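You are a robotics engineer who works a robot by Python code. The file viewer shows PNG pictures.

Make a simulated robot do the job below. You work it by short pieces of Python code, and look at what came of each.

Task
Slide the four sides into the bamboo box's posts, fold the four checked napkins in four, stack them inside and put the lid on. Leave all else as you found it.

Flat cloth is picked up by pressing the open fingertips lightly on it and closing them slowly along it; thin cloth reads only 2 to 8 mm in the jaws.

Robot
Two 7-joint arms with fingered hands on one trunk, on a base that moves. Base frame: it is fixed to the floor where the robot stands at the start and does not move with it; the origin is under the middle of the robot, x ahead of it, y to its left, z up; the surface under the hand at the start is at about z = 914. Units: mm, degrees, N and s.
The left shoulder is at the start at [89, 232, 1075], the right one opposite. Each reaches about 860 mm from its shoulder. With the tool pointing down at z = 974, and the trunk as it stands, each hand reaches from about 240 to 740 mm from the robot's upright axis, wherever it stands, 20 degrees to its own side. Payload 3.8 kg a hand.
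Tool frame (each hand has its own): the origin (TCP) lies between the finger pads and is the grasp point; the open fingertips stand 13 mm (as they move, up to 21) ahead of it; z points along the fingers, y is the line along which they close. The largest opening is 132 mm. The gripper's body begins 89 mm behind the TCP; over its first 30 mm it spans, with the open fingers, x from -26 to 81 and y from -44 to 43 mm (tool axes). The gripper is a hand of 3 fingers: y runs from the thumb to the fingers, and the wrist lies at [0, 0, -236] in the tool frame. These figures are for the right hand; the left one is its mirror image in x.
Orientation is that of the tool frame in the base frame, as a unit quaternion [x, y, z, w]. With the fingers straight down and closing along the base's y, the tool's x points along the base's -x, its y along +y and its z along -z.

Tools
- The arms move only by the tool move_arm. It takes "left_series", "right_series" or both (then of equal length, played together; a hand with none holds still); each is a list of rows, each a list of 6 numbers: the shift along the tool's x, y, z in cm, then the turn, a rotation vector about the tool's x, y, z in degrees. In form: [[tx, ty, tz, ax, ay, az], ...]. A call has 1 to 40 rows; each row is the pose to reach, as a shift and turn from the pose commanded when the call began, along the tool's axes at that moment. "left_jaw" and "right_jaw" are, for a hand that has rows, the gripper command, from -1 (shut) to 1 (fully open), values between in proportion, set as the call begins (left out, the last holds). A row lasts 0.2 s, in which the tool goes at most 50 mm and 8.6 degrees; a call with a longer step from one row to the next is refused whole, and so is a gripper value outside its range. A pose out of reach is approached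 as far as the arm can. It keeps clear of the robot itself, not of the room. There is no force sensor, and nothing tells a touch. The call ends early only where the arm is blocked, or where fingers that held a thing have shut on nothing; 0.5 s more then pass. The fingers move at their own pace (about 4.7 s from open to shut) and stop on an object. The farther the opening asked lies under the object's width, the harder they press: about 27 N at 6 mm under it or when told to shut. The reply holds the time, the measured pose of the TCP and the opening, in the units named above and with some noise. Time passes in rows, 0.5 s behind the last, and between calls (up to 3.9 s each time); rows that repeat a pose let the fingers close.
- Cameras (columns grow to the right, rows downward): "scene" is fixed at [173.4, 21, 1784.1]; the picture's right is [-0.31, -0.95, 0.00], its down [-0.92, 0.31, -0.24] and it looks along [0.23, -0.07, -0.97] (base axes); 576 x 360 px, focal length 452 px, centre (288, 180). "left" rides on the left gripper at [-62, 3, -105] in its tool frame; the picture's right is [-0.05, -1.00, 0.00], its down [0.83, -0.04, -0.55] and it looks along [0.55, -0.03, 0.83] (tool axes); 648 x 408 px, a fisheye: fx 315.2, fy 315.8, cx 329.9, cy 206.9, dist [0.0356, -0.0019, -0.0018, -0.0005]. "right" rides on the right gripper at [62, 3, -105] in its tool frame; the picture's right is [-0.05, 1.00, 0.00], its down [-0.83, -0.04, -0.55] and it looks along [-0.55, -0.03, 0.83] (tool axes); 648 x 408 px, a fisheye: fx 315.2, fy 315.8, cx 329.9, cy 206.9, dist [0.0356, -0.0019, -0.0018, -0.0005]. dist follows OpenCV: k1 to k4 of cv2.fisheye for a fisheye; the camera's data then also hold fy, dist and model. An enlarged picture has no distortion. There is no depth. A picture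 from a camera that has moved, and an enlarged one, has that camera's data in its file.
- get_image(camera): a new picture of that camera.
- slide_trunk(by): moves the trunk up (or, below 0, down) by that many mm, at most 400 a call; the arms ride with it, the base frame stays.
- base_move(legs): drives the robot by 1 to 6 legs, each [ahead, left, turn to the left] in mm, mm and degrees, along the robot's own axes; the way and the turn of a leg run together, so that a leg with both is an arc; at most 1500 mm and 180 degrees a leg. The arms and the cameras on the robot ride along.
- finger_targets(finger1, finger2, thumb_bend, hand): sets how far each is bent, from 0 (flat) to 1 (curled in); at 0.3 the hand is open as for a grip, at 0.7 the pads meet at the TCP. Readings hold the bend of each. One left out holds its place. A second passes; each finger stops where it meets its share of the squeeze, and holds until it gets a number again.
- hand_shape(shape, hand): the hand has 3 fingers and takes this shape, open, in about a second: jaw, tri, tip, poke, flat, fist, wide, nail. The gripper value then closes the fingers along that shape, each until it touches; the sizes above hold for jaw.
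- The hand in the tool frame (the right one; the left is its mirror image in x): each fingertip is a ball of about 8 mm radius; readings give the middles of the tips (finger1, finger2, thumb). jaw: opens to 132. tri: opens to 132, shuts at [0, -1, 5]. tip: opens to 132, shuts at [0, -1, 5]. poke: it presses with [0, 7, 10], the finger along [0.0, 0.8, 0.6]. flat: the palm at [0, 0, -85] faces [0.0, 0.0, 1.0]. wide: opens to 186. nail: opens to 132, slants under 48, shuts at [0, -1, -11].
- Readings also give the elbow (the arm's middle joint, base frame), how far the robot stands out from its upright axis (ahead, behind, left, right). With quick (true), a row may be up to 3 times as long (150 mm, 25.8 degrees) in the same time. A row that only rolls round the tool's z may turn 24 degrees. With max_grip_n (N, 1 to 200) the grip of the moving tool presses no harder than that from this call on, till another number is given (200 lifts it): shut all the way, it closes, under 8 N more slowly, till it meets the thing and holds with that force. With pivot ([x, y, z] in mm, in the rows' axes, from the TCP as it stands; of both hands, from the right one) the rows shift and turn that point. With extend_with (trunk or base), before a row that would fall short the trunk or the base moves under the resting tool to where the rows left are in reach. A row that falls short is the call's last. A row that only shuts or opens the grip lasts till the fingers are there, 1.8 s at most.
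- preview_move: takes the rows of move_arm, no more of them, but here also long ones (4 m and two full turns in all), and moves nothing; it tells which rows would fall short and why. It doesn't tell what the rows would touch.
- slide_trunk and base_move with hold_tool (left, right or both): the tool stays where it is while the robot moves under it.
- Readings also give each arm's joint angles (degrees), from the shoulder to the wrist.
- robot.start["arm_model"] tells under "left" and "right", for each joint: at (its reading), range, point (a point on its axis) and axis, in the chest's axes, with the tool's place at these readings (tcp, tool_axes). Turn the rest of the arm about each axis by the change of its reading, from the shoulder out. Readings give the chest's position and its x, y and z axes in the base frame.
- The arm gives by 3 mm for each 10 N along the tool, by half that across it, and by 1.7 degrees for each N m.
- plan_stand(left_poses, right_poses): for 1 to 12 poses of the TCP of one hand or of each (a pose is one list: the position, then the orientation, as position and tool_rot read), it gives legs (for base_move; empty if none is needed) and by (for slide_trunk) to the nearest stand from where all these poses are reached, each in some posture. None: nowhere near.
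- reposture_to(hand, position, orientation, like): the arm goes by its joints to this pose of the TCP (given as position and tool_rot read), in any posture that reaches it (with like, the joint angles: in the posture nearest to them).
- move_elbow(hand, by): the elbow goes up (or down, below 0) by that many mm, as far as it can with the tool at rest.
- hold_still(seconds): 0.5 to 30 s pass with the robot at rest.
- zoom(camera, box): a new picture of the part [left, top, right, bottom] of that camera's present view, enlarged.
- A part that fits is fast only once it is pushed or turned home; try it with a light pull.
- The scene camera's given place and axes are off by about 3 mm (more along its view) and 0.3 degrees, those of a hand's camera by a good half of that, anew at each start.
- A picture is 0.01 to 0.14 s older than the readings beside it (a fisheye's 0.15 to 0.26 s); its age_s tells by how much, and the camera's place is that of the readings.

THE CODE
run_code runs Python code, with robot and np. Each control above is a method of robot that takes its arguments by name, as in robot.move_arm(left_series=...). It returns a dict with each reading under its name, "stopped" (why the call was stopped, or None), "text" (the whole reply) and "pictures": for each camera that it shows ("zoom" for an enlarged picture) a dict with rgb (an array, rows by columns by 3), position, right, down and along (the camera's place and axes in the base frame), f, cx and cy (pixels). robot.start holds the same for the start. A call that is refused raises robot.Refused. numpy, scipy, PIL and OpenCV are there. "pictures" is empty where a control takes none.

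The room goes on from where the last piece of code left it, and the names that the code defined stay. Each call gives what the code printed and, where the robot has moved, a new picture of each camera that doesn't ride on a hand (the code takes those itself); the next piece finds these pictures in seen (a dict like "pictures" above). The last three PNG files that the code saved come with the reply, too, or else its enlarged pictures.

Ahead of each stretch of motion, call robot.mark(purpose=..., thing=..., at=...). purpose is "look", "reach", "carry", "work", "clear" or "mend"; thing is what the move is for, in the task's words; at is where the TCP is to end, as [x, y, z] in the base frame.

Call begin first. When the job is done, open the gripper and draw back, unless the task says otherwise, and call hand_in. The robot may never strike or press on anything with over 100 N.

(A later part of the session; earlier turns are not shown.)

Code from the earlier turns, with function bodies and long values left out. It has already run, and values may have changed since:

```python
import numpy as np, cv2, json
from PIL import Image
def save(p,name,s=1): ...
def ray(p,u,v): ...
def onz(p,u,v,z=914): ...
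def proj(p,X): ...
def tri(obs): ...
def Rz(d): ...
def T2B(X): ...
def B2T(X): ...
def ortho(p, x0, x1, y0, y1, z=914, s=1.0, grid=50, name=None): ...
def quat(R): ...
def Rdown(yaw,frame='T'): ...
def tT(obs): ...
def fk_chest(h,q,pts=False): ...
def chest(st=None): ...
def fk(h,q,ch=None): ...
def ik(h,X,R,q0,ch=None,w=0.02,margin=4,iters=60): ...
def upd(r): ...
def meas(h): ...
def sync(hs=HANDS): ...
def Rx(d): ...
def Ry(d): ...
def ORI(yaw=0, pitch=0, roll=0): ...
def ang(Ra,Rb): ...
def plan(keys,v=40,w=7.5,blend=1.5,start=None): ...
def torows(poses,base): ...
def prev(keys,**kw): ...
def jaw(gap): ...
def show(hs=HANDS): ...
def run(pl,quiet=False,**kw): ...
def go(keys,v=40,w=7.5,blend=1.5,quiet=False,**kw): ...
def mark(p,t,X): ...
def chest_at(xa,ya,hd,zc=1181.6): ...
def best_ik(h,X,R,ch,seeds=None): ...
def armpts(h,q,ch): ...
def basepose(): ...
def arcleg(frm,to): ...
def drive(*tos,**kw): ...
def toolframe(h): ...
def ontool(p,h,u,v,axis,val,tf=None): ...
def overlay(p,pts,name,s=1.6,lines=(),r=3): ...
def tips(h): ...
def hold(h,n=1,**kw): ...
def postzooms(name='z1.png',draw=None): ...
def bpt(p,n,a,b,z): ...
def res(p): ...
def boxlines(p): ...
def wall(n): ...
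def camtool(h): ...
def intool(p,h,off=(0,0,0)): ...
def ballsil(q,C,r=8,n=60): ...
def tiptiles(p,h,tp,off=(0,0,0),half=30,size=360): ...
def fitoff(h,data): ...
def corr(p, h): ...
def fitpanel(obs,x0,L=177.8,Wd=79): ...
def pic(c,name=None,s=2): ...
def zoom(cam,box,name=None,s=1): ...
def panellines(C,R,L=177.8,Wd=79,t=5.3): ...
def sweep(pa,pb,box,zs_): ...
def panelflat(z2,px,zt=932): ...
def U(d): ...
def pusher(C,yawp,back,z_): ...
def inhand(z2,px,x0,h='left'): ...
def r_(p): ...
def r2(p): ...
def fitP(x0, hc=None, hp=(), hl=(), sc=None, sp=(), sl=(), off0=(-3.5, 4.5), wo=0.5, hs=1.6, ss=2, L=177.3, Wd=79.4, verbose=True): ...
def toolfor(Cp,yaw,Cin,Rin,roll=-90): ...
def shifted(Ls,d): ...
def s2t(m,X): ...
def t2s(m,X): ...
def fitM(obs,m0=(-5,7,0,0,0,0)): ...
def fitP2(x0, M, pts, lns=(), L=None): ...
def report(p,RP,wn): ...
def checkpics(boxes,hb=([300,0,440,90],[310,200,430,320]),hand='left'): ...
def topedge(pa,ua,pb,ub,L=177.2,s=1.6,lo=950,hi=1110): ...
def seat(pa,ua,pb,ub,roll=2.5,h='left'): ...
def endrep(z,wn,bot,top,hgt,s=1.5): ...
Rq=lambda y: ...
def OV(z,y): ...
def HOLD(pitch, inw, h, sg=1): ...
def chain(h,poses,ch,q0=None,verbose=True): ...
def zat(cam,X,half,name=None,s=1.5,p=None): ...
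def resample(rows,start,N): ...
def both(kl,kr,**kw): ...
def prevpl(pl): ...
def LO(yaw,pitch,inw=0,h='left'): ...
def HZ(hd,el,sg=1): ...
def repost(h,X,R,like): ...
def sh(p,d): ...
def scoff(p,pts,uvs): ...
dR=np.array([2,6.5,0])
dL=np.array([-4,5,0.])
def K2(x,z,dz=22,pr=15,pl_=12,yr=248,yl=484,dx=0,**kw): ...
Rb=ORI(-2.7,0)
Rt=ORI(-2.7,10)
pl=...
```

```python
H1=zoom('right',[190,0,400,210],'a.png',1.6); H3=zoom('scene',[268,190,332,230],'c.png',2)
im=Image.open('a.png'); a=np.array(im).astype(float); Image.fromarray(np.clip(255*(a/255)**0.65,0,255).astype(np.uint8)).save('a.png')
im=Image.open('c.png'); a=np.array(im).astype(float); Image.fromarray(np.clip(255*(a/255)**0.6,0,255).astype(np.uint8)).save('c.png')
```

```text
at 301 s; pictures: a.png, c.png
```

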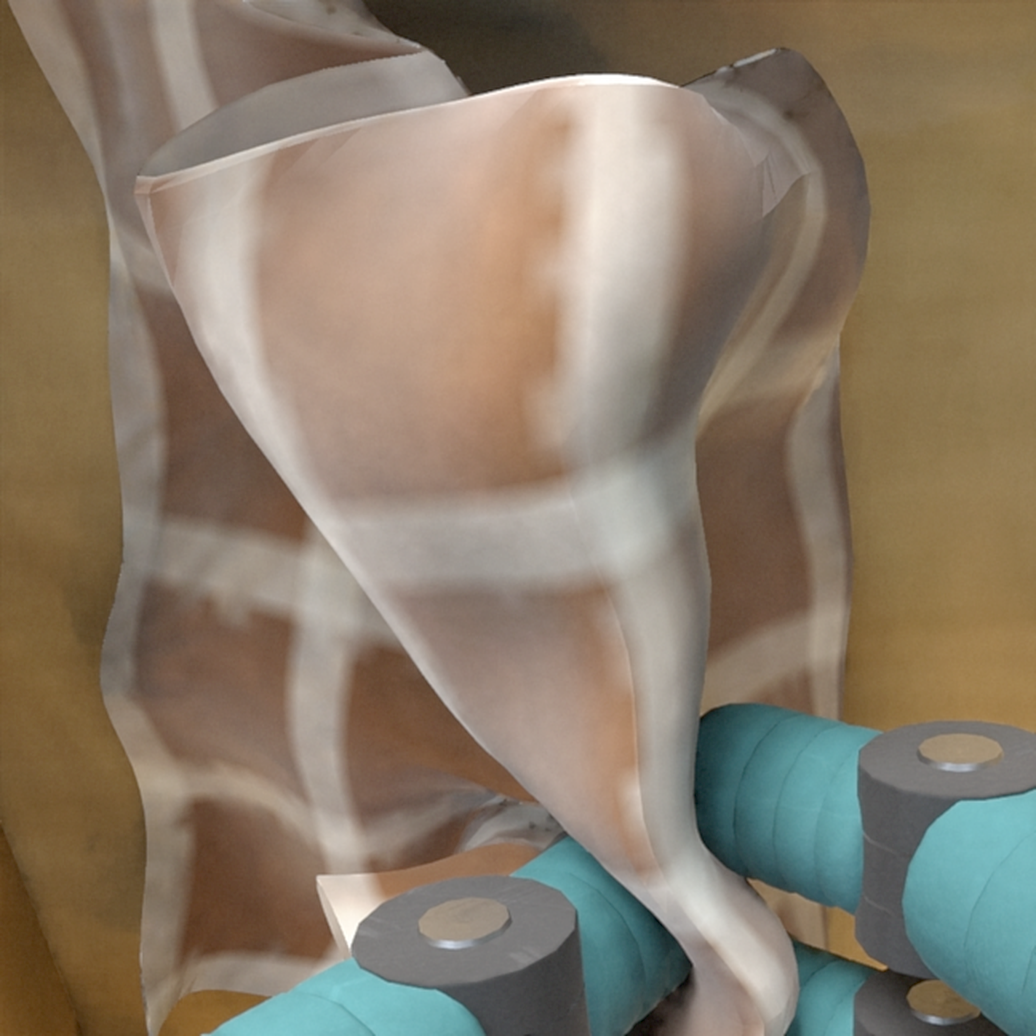

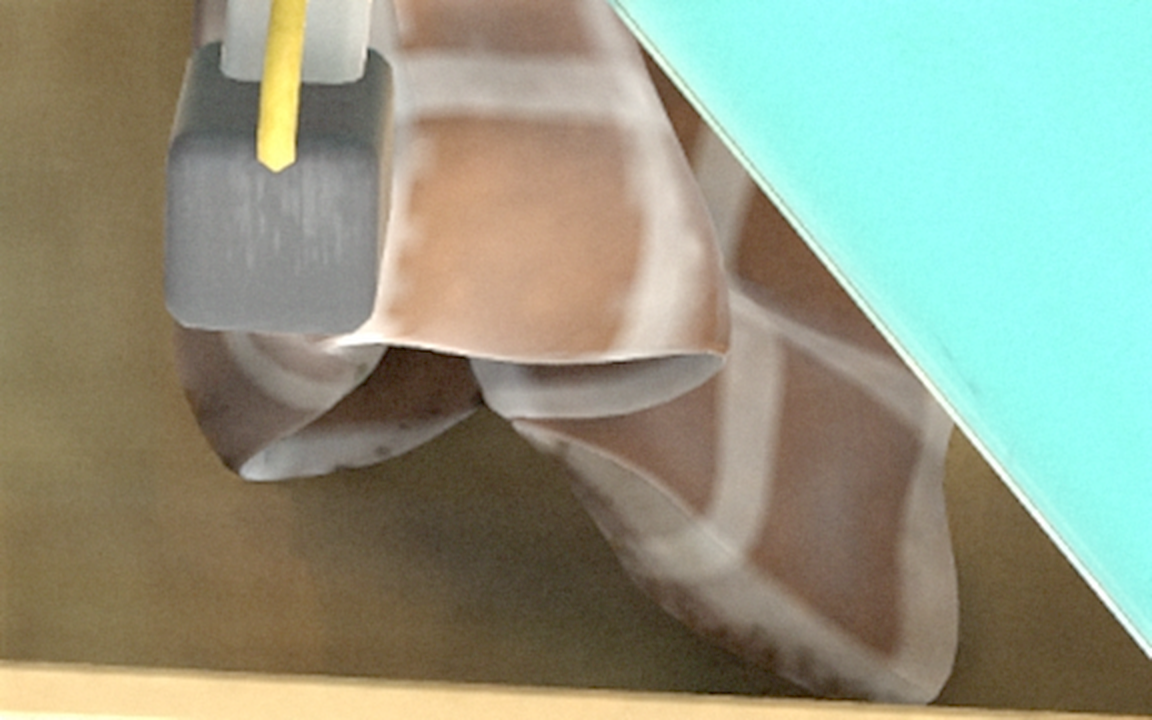

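```python
mark('mend','brown checked napkin',[360,48,975])
pl=plan([dict(right=((361,88,1090),ORI(-2.7,5)),v=25),dict(right=((361,115,1150),Rt),v=25),dict(right=((361,215,1150),Rt),v=25),dict(right=((361,222,1060),ORI(-2.7,3)),v=22),
         dict(right=((362,165,1040),Rb),v=18),dict(right=((361,115,1020),Rb),v=16),dict(right=((360,85,1000),Rb),v=12),dict(n=0.3)],blend=2)
if prevpl(pl):
    run(pl)
    H1=zoom('right',[80,0,568,408],'a.png',1.5); H3=zoom('scene',[190,110,398,240],'c.png',2)
```

```text
27 rows: every row is in reach
right T [ 360.    85.2 1000.3] err [-0.   0.2  0.3] aerr 0.1 gap 0.0 q [ 93  64 -79  82  99 -87 -48] elb [ 109.  -79. 1246.]
at 307 s; pictures: scene, a.png, c.png
```

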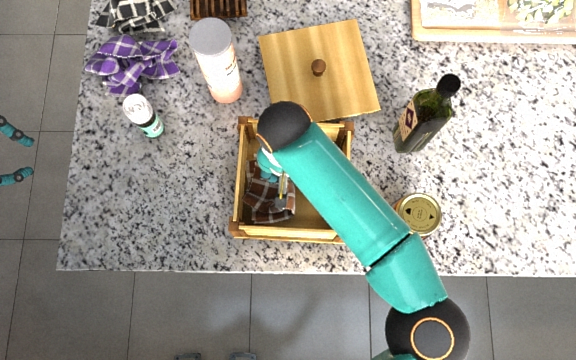

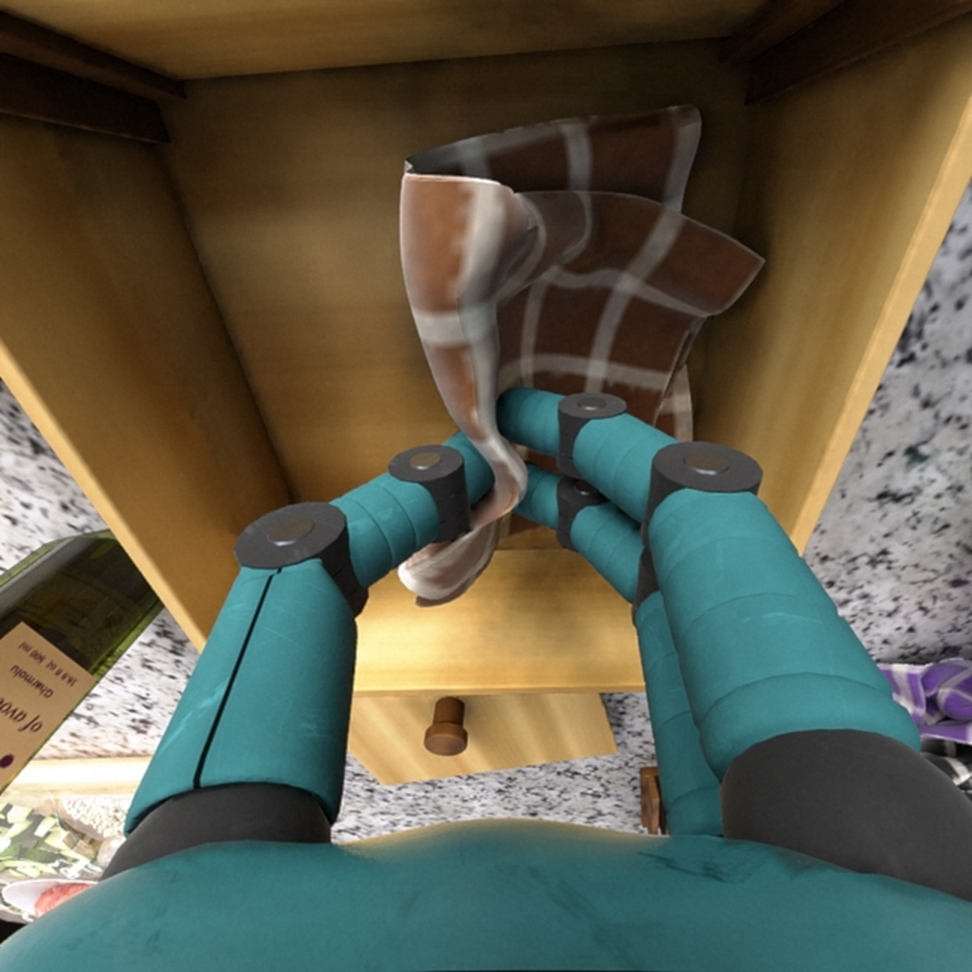

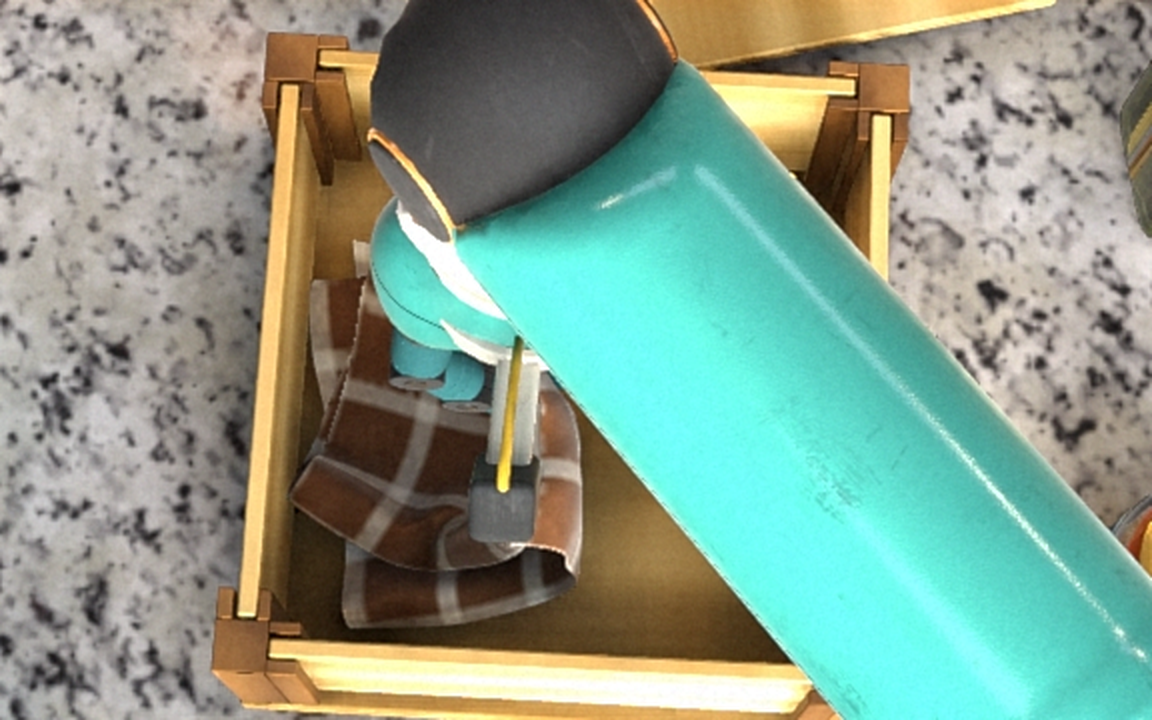

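```python
mark('carry','brown checked napkin',[358,42,952])
go([dict(right=((359,45,990),Rb),v=10),dict(right=((358,38,956),Rb),v=10),dict(n=0.3)],blend=1.5)
H1=zoom('right',[0,0,648,408],'a.png',1.5); H3=zoom('scene',[220,115,380,215],'c.png',2)
def gam(n,g=0.65):
    a=np.array(Image.open(n)).astype(float); Image.fromarray(np.clip(255*(a/255)**g,0,255).astype(np.uint8)).save(n)
gam('a.png'); gam('c.png',0.8)
```

```text
right T [358.4  37.8 955.9] err [ 0.4 -0.2 -0.1] aerr 0.3 gap 0.0 q [ 86  67 -79  81  97 -83 -54] elb [  95. -101. 1225.]
at 309 s; pictures: scene, a.png, c.png
```

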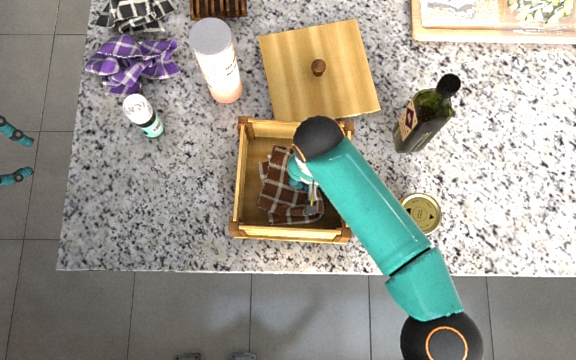

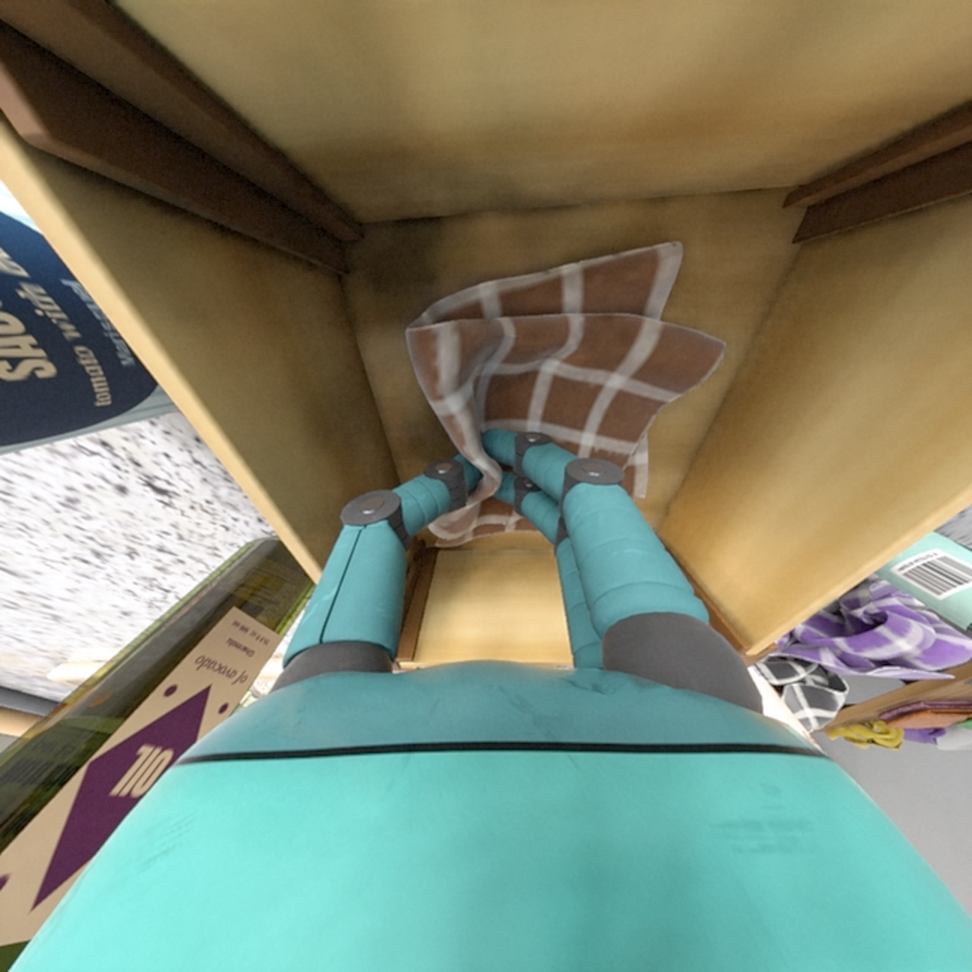

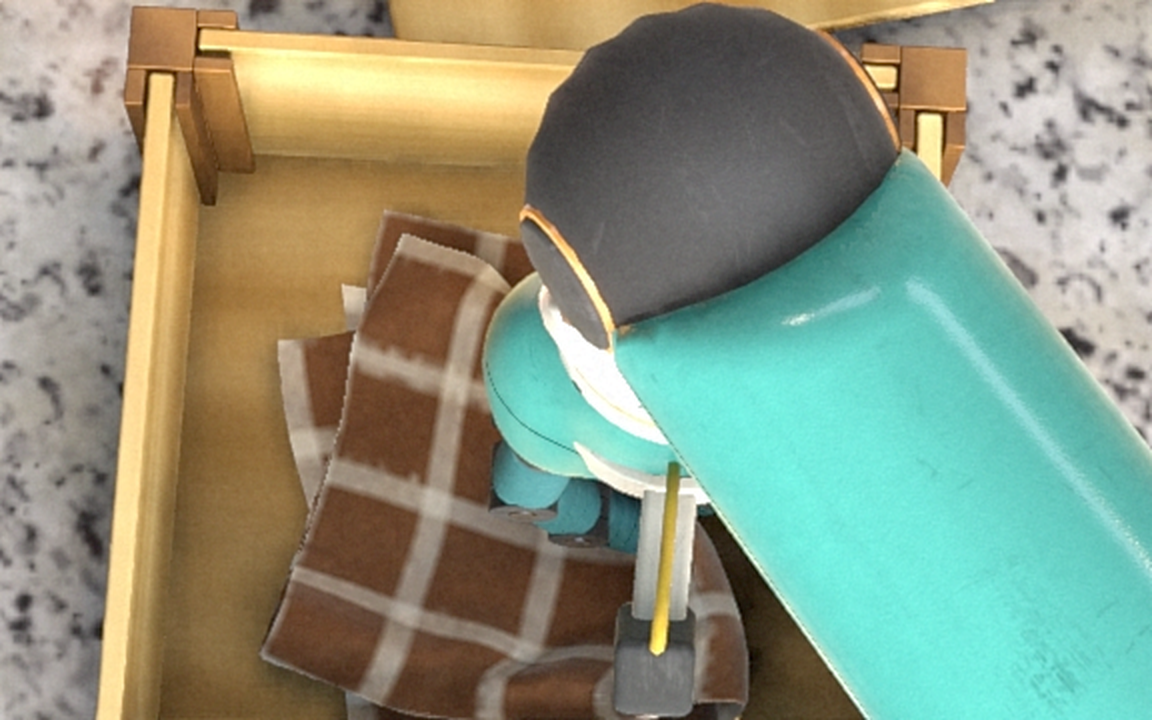

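```python
for n,a,z in [('low near',(681,242),933),('up near',(725,344),942),('omega',(407,328),960),('low s3',(490,284),935),('D',(645,498),932),('wallL',(790,188),929),('wallR',(365,223),929)]:
    print(n,B2T(onz(H1,a[0]/1.5,a[1]/1.5,z)).round())
for n,a,z in [('A',(402,236),938),('C',(385,212),932),('B',(343,286),930),('D',(278,340),928),('upnear',(262,655),940),('omega',(745,712),958)]:
    print(n,(B2T(onz(H3,a[0]/2,a[1]/2,z))+dR).round())
```

```text
low near [278. 123. 933.]
up near [314. 148. 942.]
omega [295.  16. 960.]
low s3 [283.  47. 935.]
D [407. 146. 932.]
wallL [267. 160. 929.]
wallR [260.   0. 929.]
A [431. 109. 938.]
C [440. 114. 932.]
B [419. 125. 930.]
D [404. 143. 928.]
upnear [315. 144. 940.]
omega [298.  18. 958.]
at 309 s; pictures: none, as the robot has not moved
```

```python
mark('work','brown checked napkin',[326,42,951])
Rq=ORI(12,0)
pl=plan([dict(right=((327,41,951),Rq),v=7,w=3),dict(n=0.3)],blend=1)
if prevpl(pl):
    run(pl)
    H1=zoom('right',[0,0,648,408],'a.png',1.5); H3=zoom('scene',[220,135,380,235],'c.png',2); gam('a.png'); gam('c.png',0.8)
```

```text
7 rows: every row is in reach
right T [327.1  41.5 950.5] err [ 0.1  0.5 -0.5] aerr 0.3 gap 0.0 q [ 86  72 -79  91  97 -81 -64] elb [  78. -118. 1230.]
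at 311 s; pictures: scene, a.png, c.png
```

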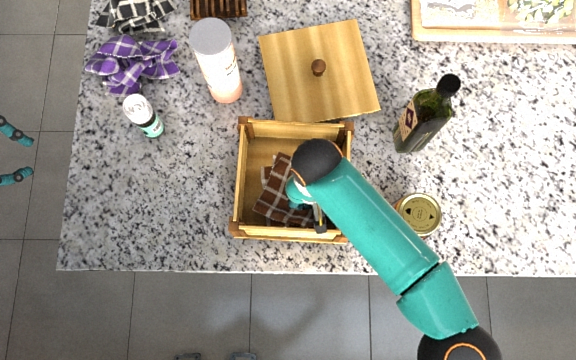

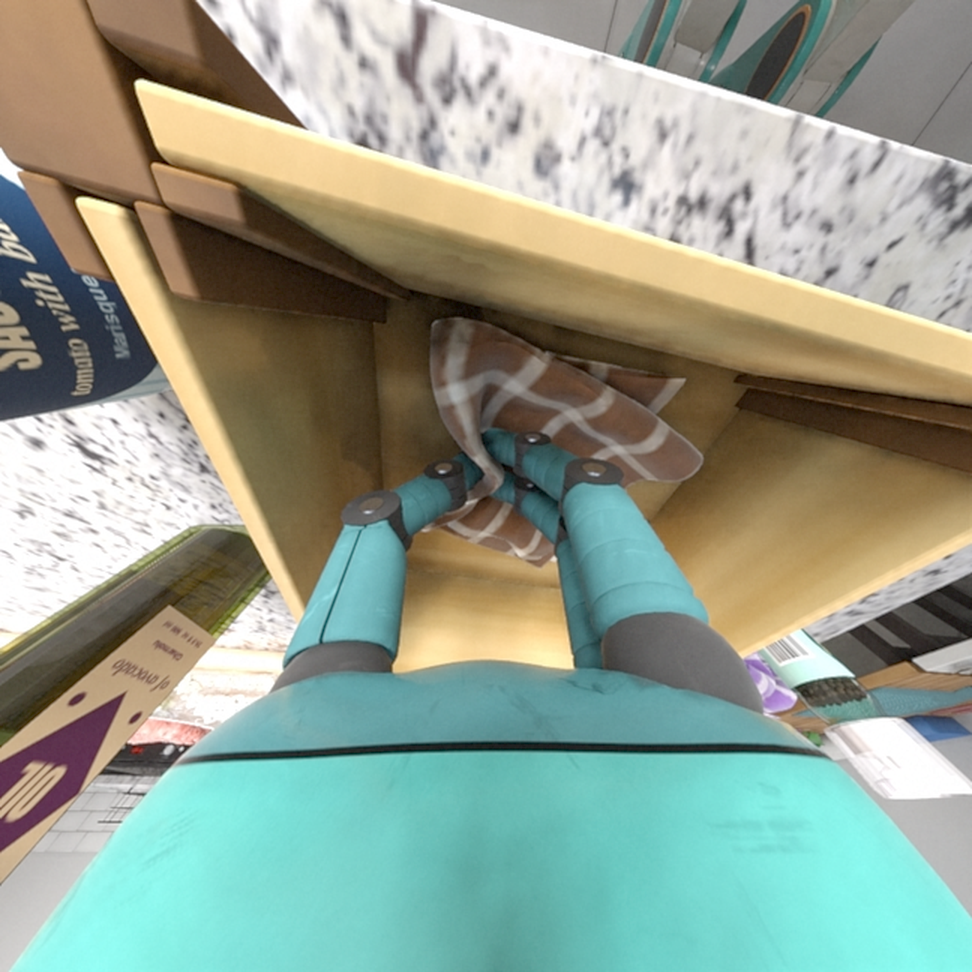

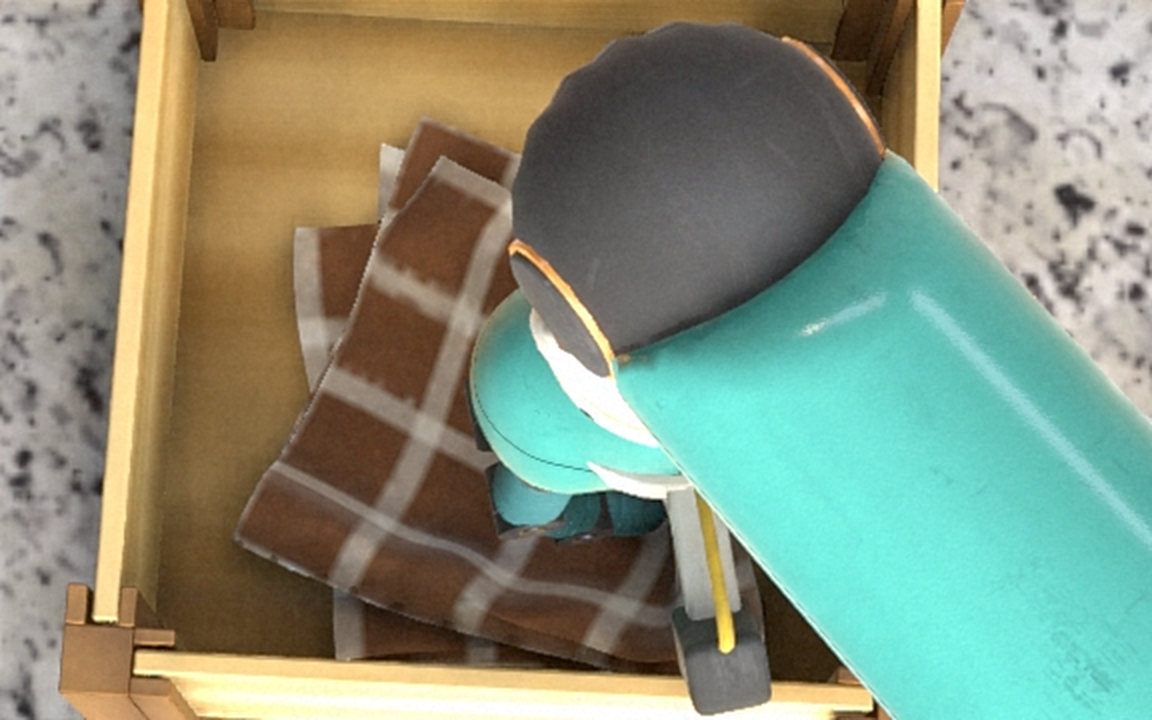

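```python
mark('mend','brown checked napkin',[328,350,1052])
pl=plan([dict(right=((345,75,1060),ORI(3,4)),v=25),dict(right=((345,100,1152),ORI(0,10)),v=28),dict(right=((335,230,1152),ORI(0,10)),v=32),dict(right=((328,345,1100),ORI(0,4)),v=28),dict(right=((328,350,1052),ORI(0,0)),v=16),dict(n=0.3)],blend=2.5)
if prevpl(pl): run(pl)
```

```text
23 rows: every row is in reach
right T [ 328.   350.1 1051.8] err [-0.   0.1 -0.2] aerr 0.3 gap 0.0 q [106  33 -77  73 102 -92 -26] elb [ 170.   95. 1271.]
at 316 s; pictures: scene
```

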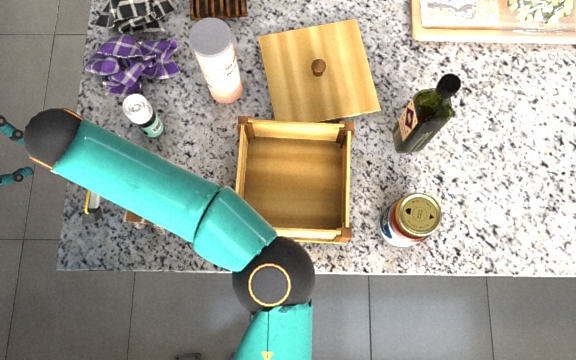

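```python
H1=zoom('right',[170,0,450,280],'a.png',1.5); H2=zoom('left',[130,60,450,380],'b.png',1.3); H3=zoom('scene',[70,160,198,240],'c.png',2); gam('a.png',0.8); gam('b.png')
```

```text
at 316 s; pictures: c.png, a.png, b.png
```

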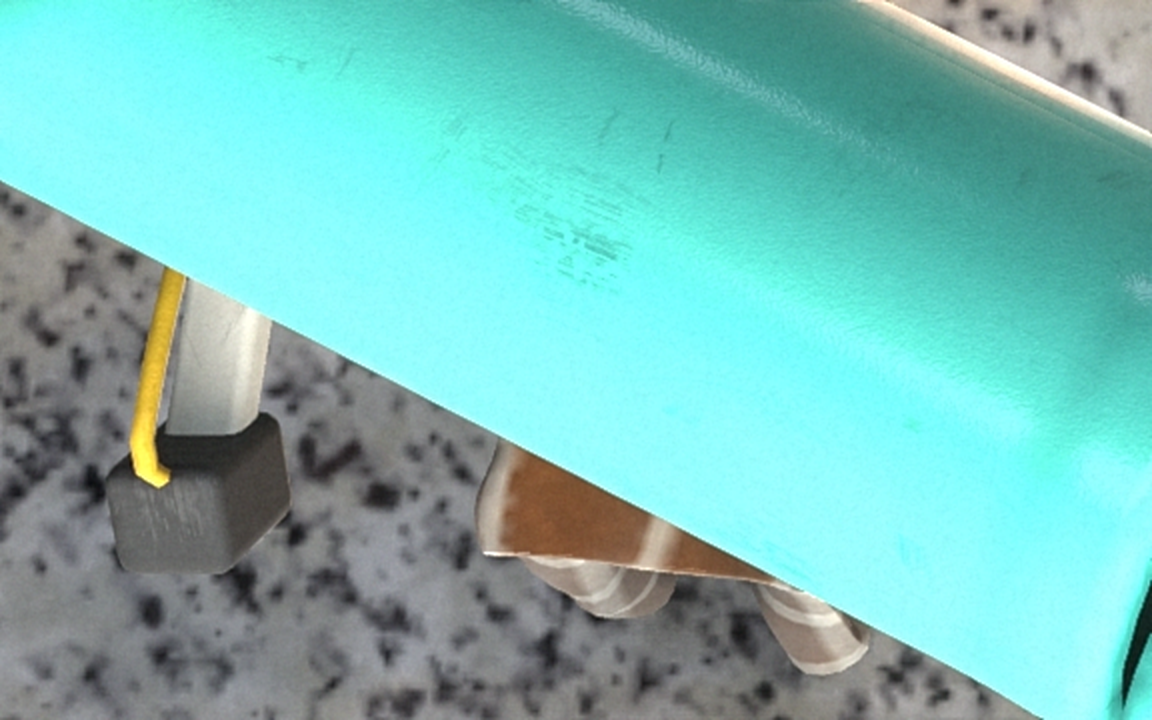

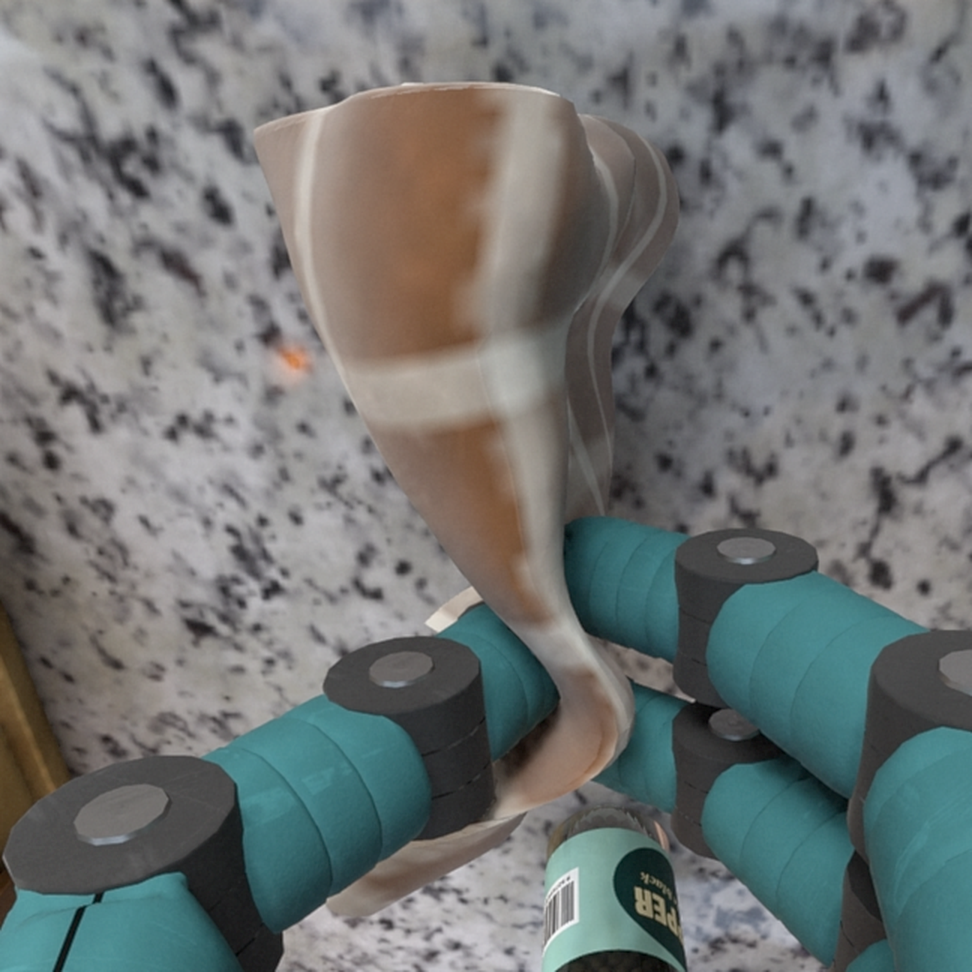

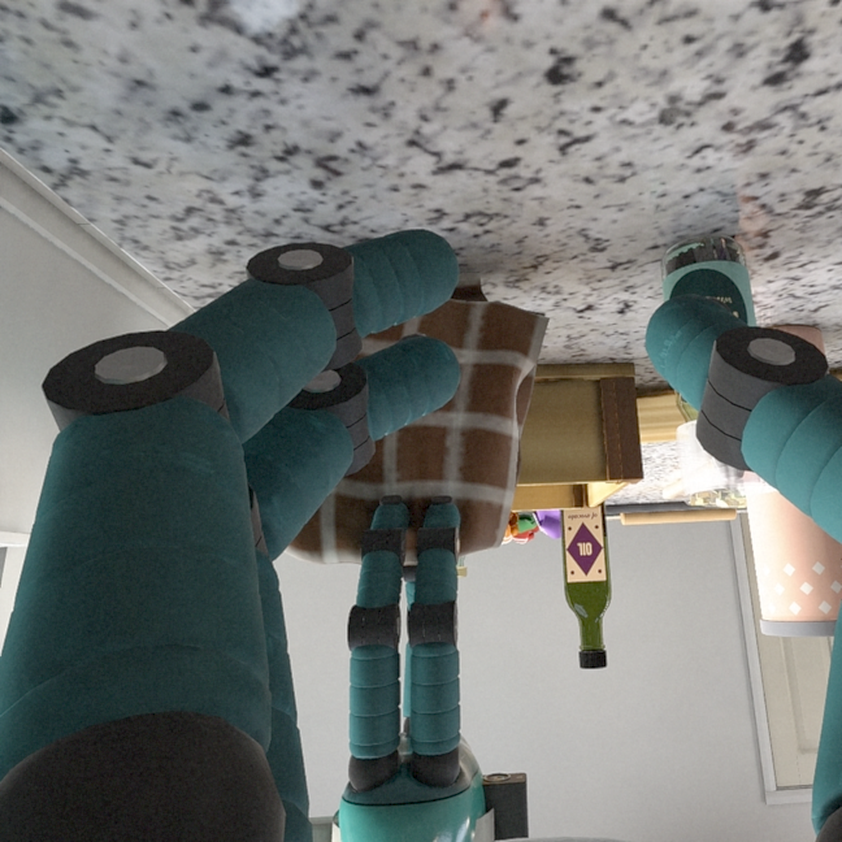

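```python
for n,a,z in [('Lb',(645,605),930),('Rb',(845,660),935)]:
    print(n,(B2T(onz(H3,a[0]/2,a[1]/2,z))+dR).round())
for n,a,z in [('Lb',(678,200),930),('Lb2',(610,440),930),('Rfar',(428,625),985)]:
    print(n,B2T(onz(H1,a[0]/1.5,a[1]/1.5,z)).round())
mark('mend','brown checked napkin',[328,356,1010])
go([dict(right=((328,351,1040),None),v=6),dict(right=((328,357,1016),None),v=7),dict(n=0.3)],blend=1)
H1=zoom('right',[130,0,490,360],'a.png',1.5); H2=zoom('left',[130,60,450,380],'b.png',1.3); gam('a.png',0.8); gam('b.png')
```

```text
Lb [274. 361. 930.]
Rb [262. 317. 935.]
Lb [280. 378. 930.]
Lb2 [331. 362. 930.]
Rfar [353. 319. 985.]
right T [ 328.3  357.  1016.1] err [0.3 0.  0.1] aerr 0.5 gap 0.0 q [104  31 -78  73 100 -89 -25] elb [ 174.  100. 1251.]
at 318 s; pictures: scene, a.png, b.png
```

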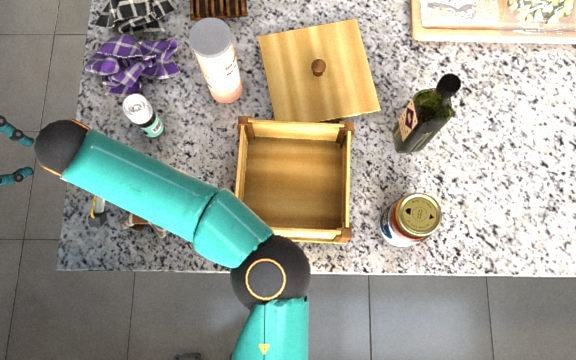

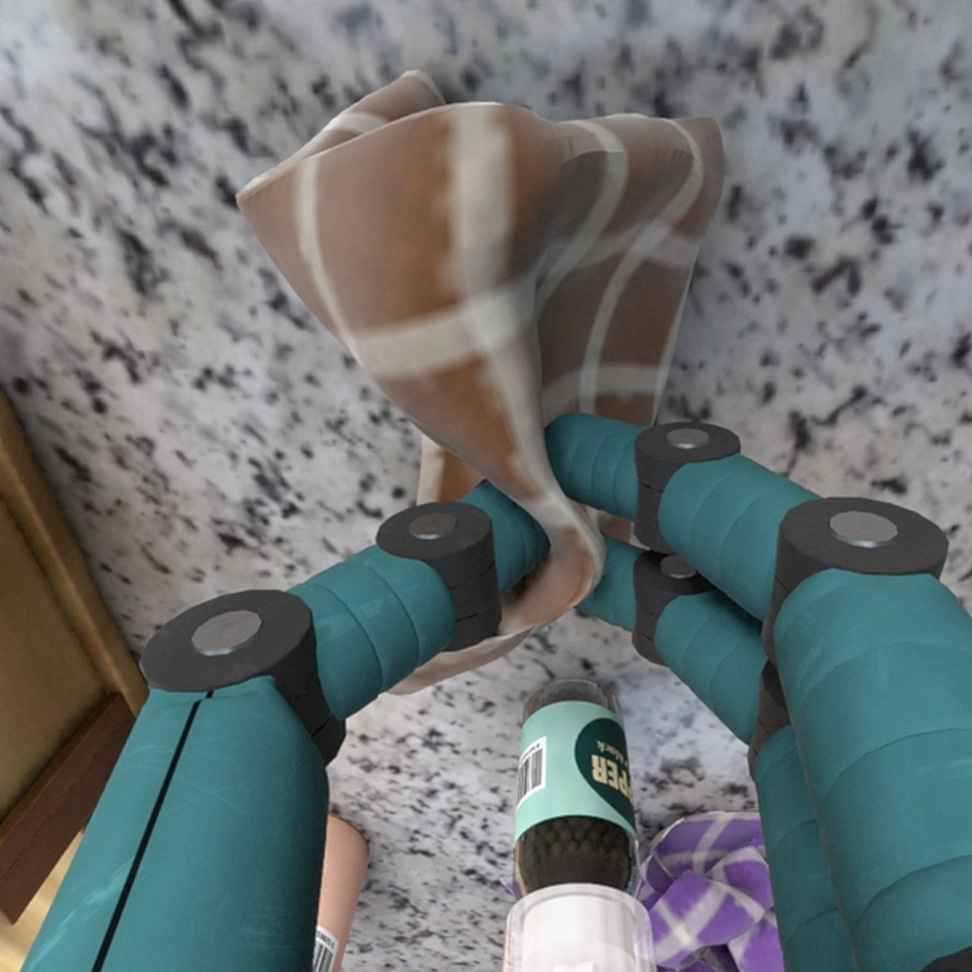

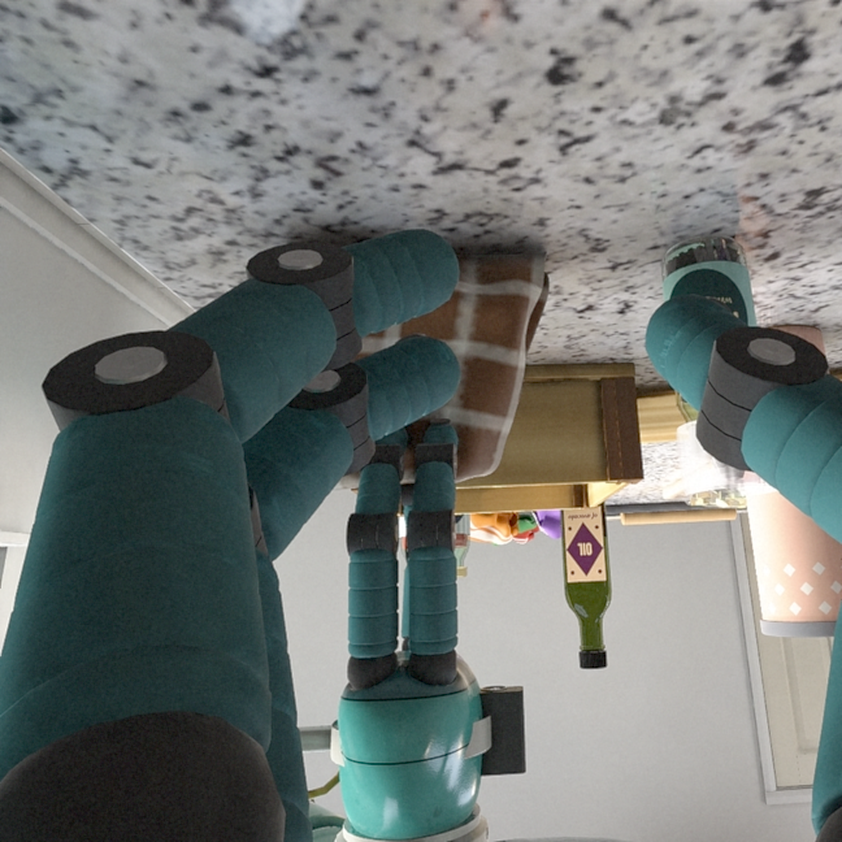

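```python
H3=zoom('scene',[110,195,190,245],'c.png',2); H1=zoom('right',[190,0,330,140],'a.png',1.3); gam('a.png',0.8)
```

```text
at 318 s; pictures: c.png, a.png
```

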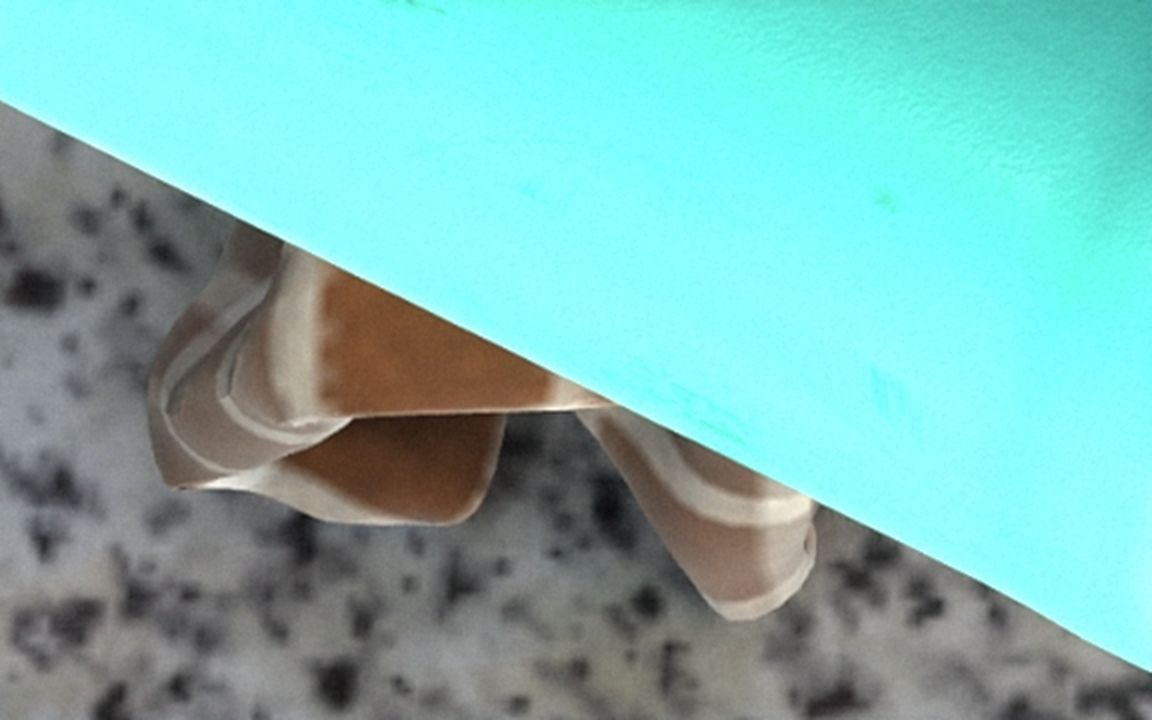

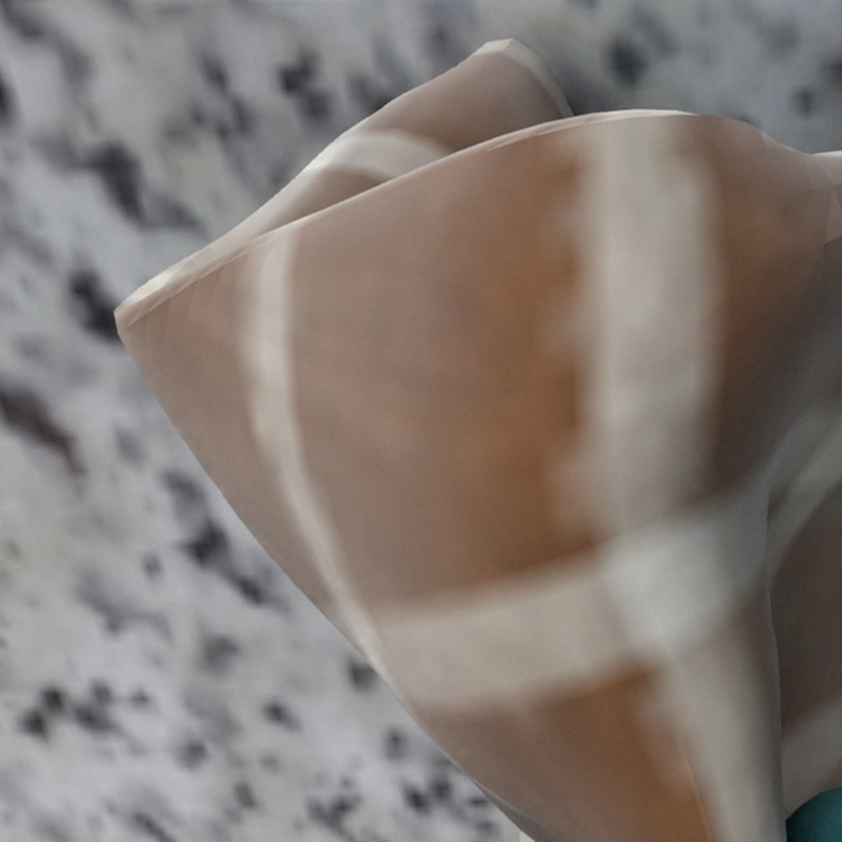

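```python
mark('mend','brown checked napkin',[328,262,988])
RP=HOLD(0,35,'left',1)
pl=both([dict(left=(None,None),n=5),dict(left=((300,450,985),RP),v=18),dict(n=0.5)],
        [dict(right=((328,378,1056),None),v=18),dict(right=((328,340,1038),None),v=14),dict(right=((328,262,988),None),v=16),dict(n=0.5)],blend=1.5)
if prevpl(pl):
    run(pl,left_jaw=jaw(6))
    H1=zoom('right',[0,0,648,408],'a.png',1.5); H2=zoom('left',[130,0,530,400],'b.png',1.3); H3=zoom('scene',[60,150,220,250],'c.png',2); gam('a.png',0.8); gam('b.png')
```

```text
15 rows: every row is in reach
left T [299.9 450.  985.3] err [-0.1  0.   0.3] aerr 0.3 gap 5.6 q [ 80  61 -68  96 -66  62  44] elb [  88.  797. 1189.]
right T [328.4 262.2 987.4] err [ 0.4  0.2 -0.6] aerr 0.2 gap 0.0 q [ 97  45 -78  85  98 -87 -29] elb [ 159.   16. 1237.]
at 321 s; pictures: scene, c.png, a.png, b.png
```

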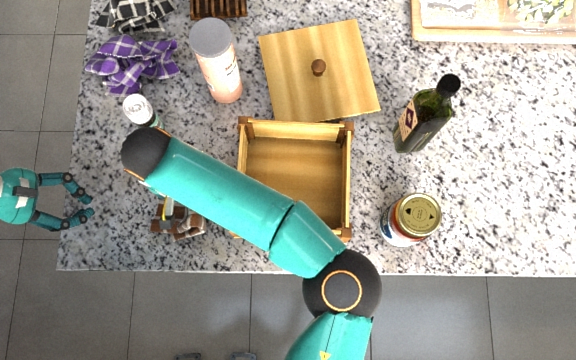

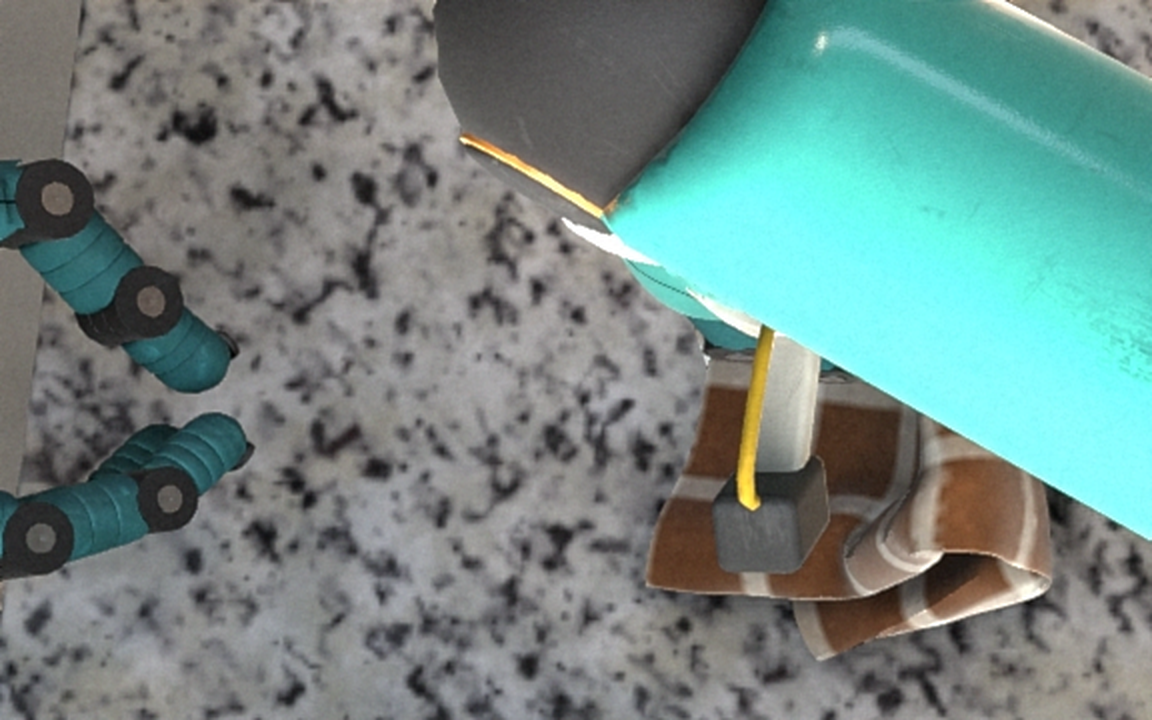

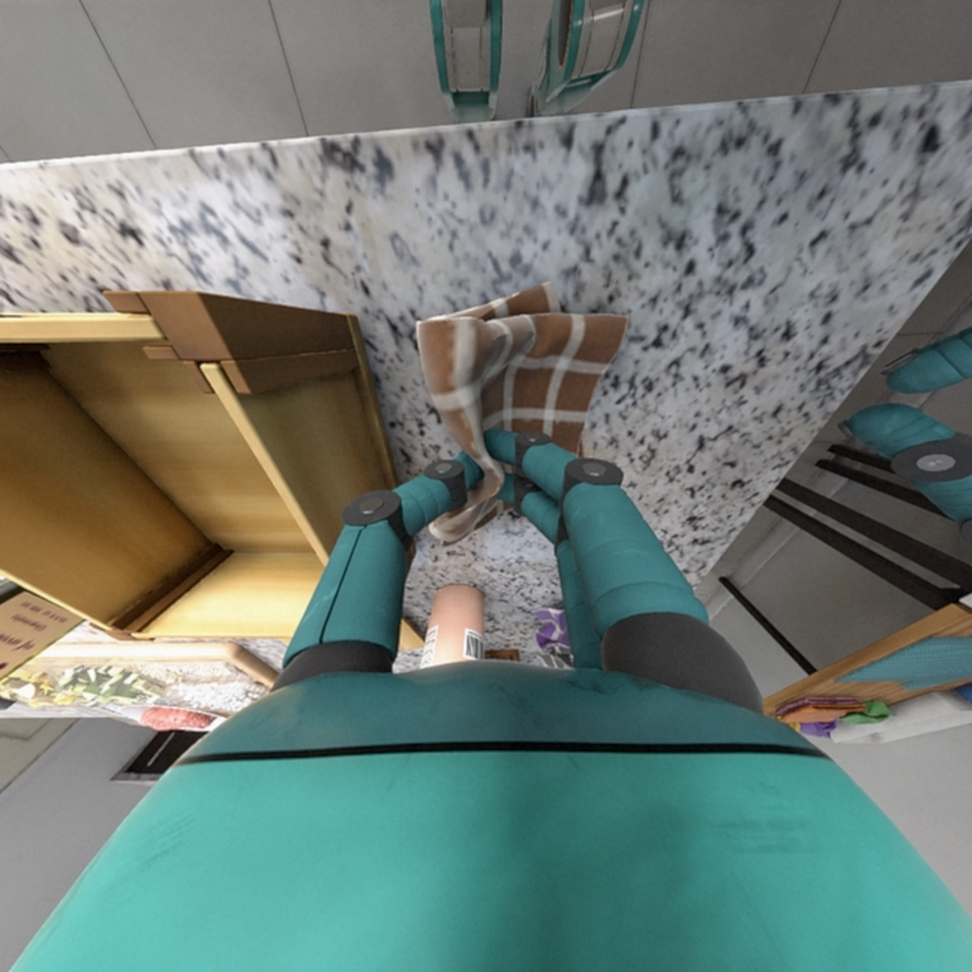

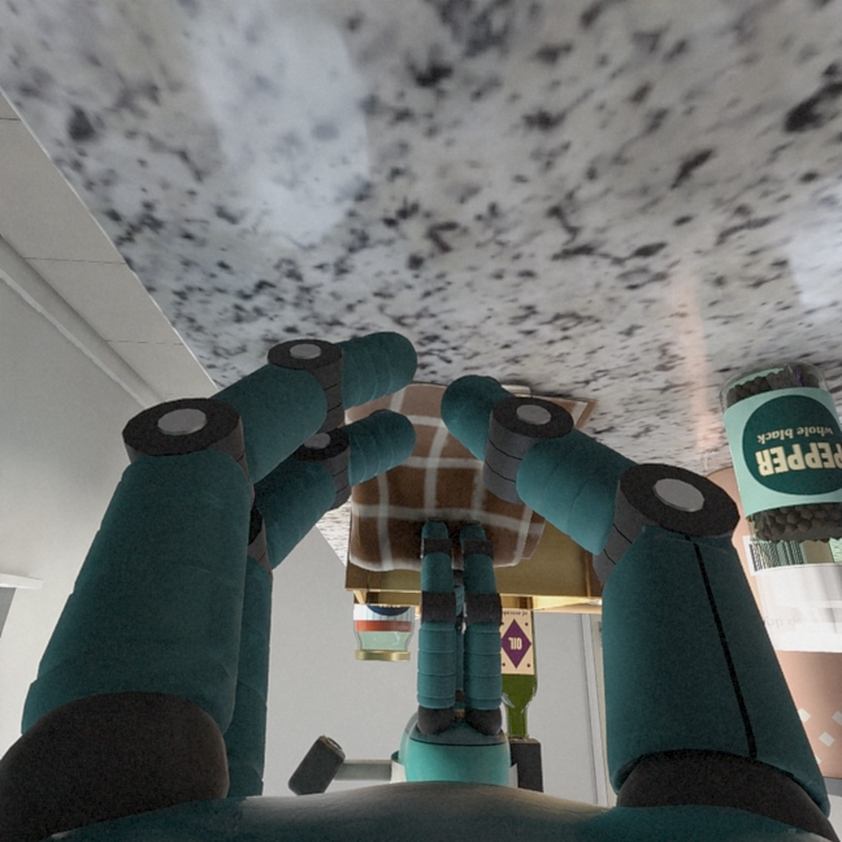

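```python
for n,a,z in [('up near',(648,585),921),('up s1',(676,487),919),('low near',(822,660),920),('low e',(790,602),918)]:
    print(n,(B2T(onz(H3,a[0]/2,a[1]/2,z))+dL).round())
Pn=B2T(onz(H3,648/2,585/2,921))+dL
pin=np.array([Pn[0]+17,Pn[1]-13,915+9.5])
f1=np.array(tips('left'))[0]-meas('left')[0]; print(f1)
Tp=pin-f1
mark('mend','brown checked napkin',Tp)
pl=plan([dict(left=(Tp+[0,12,28],RP),v=25),dict(left=(Tp+[0,0,8],RP),v=12),dict(left=(Tp+[0,0,-1],RP),v=5),dict(n=0.5)],blend=1)
if prevpl(pl):
    run(pl)
    H2=zoom('left',[200,60,460,320],'b.png',1.3); H3=zoom('scene',[90,170,218,250],'c.png',2); gam('b.png')
```

```text
up near [261. 346. 921.]
up s1 [288. 341. 919.]
low near [242. 298. 920.]
low e [258. 309. 918.]
[-11.3   6.9 -10.2]
10 rows: every row is in reach
left T [289.3 325.7 935.4] err [-0.4 -0.1  1.7] aerr 0.4 gap 5.6 q [ 82  43 -74  93 -78  53  58] elb [ 136.  716. 1160.]
at 324 s; pictures: scene, c.png, b.png
```

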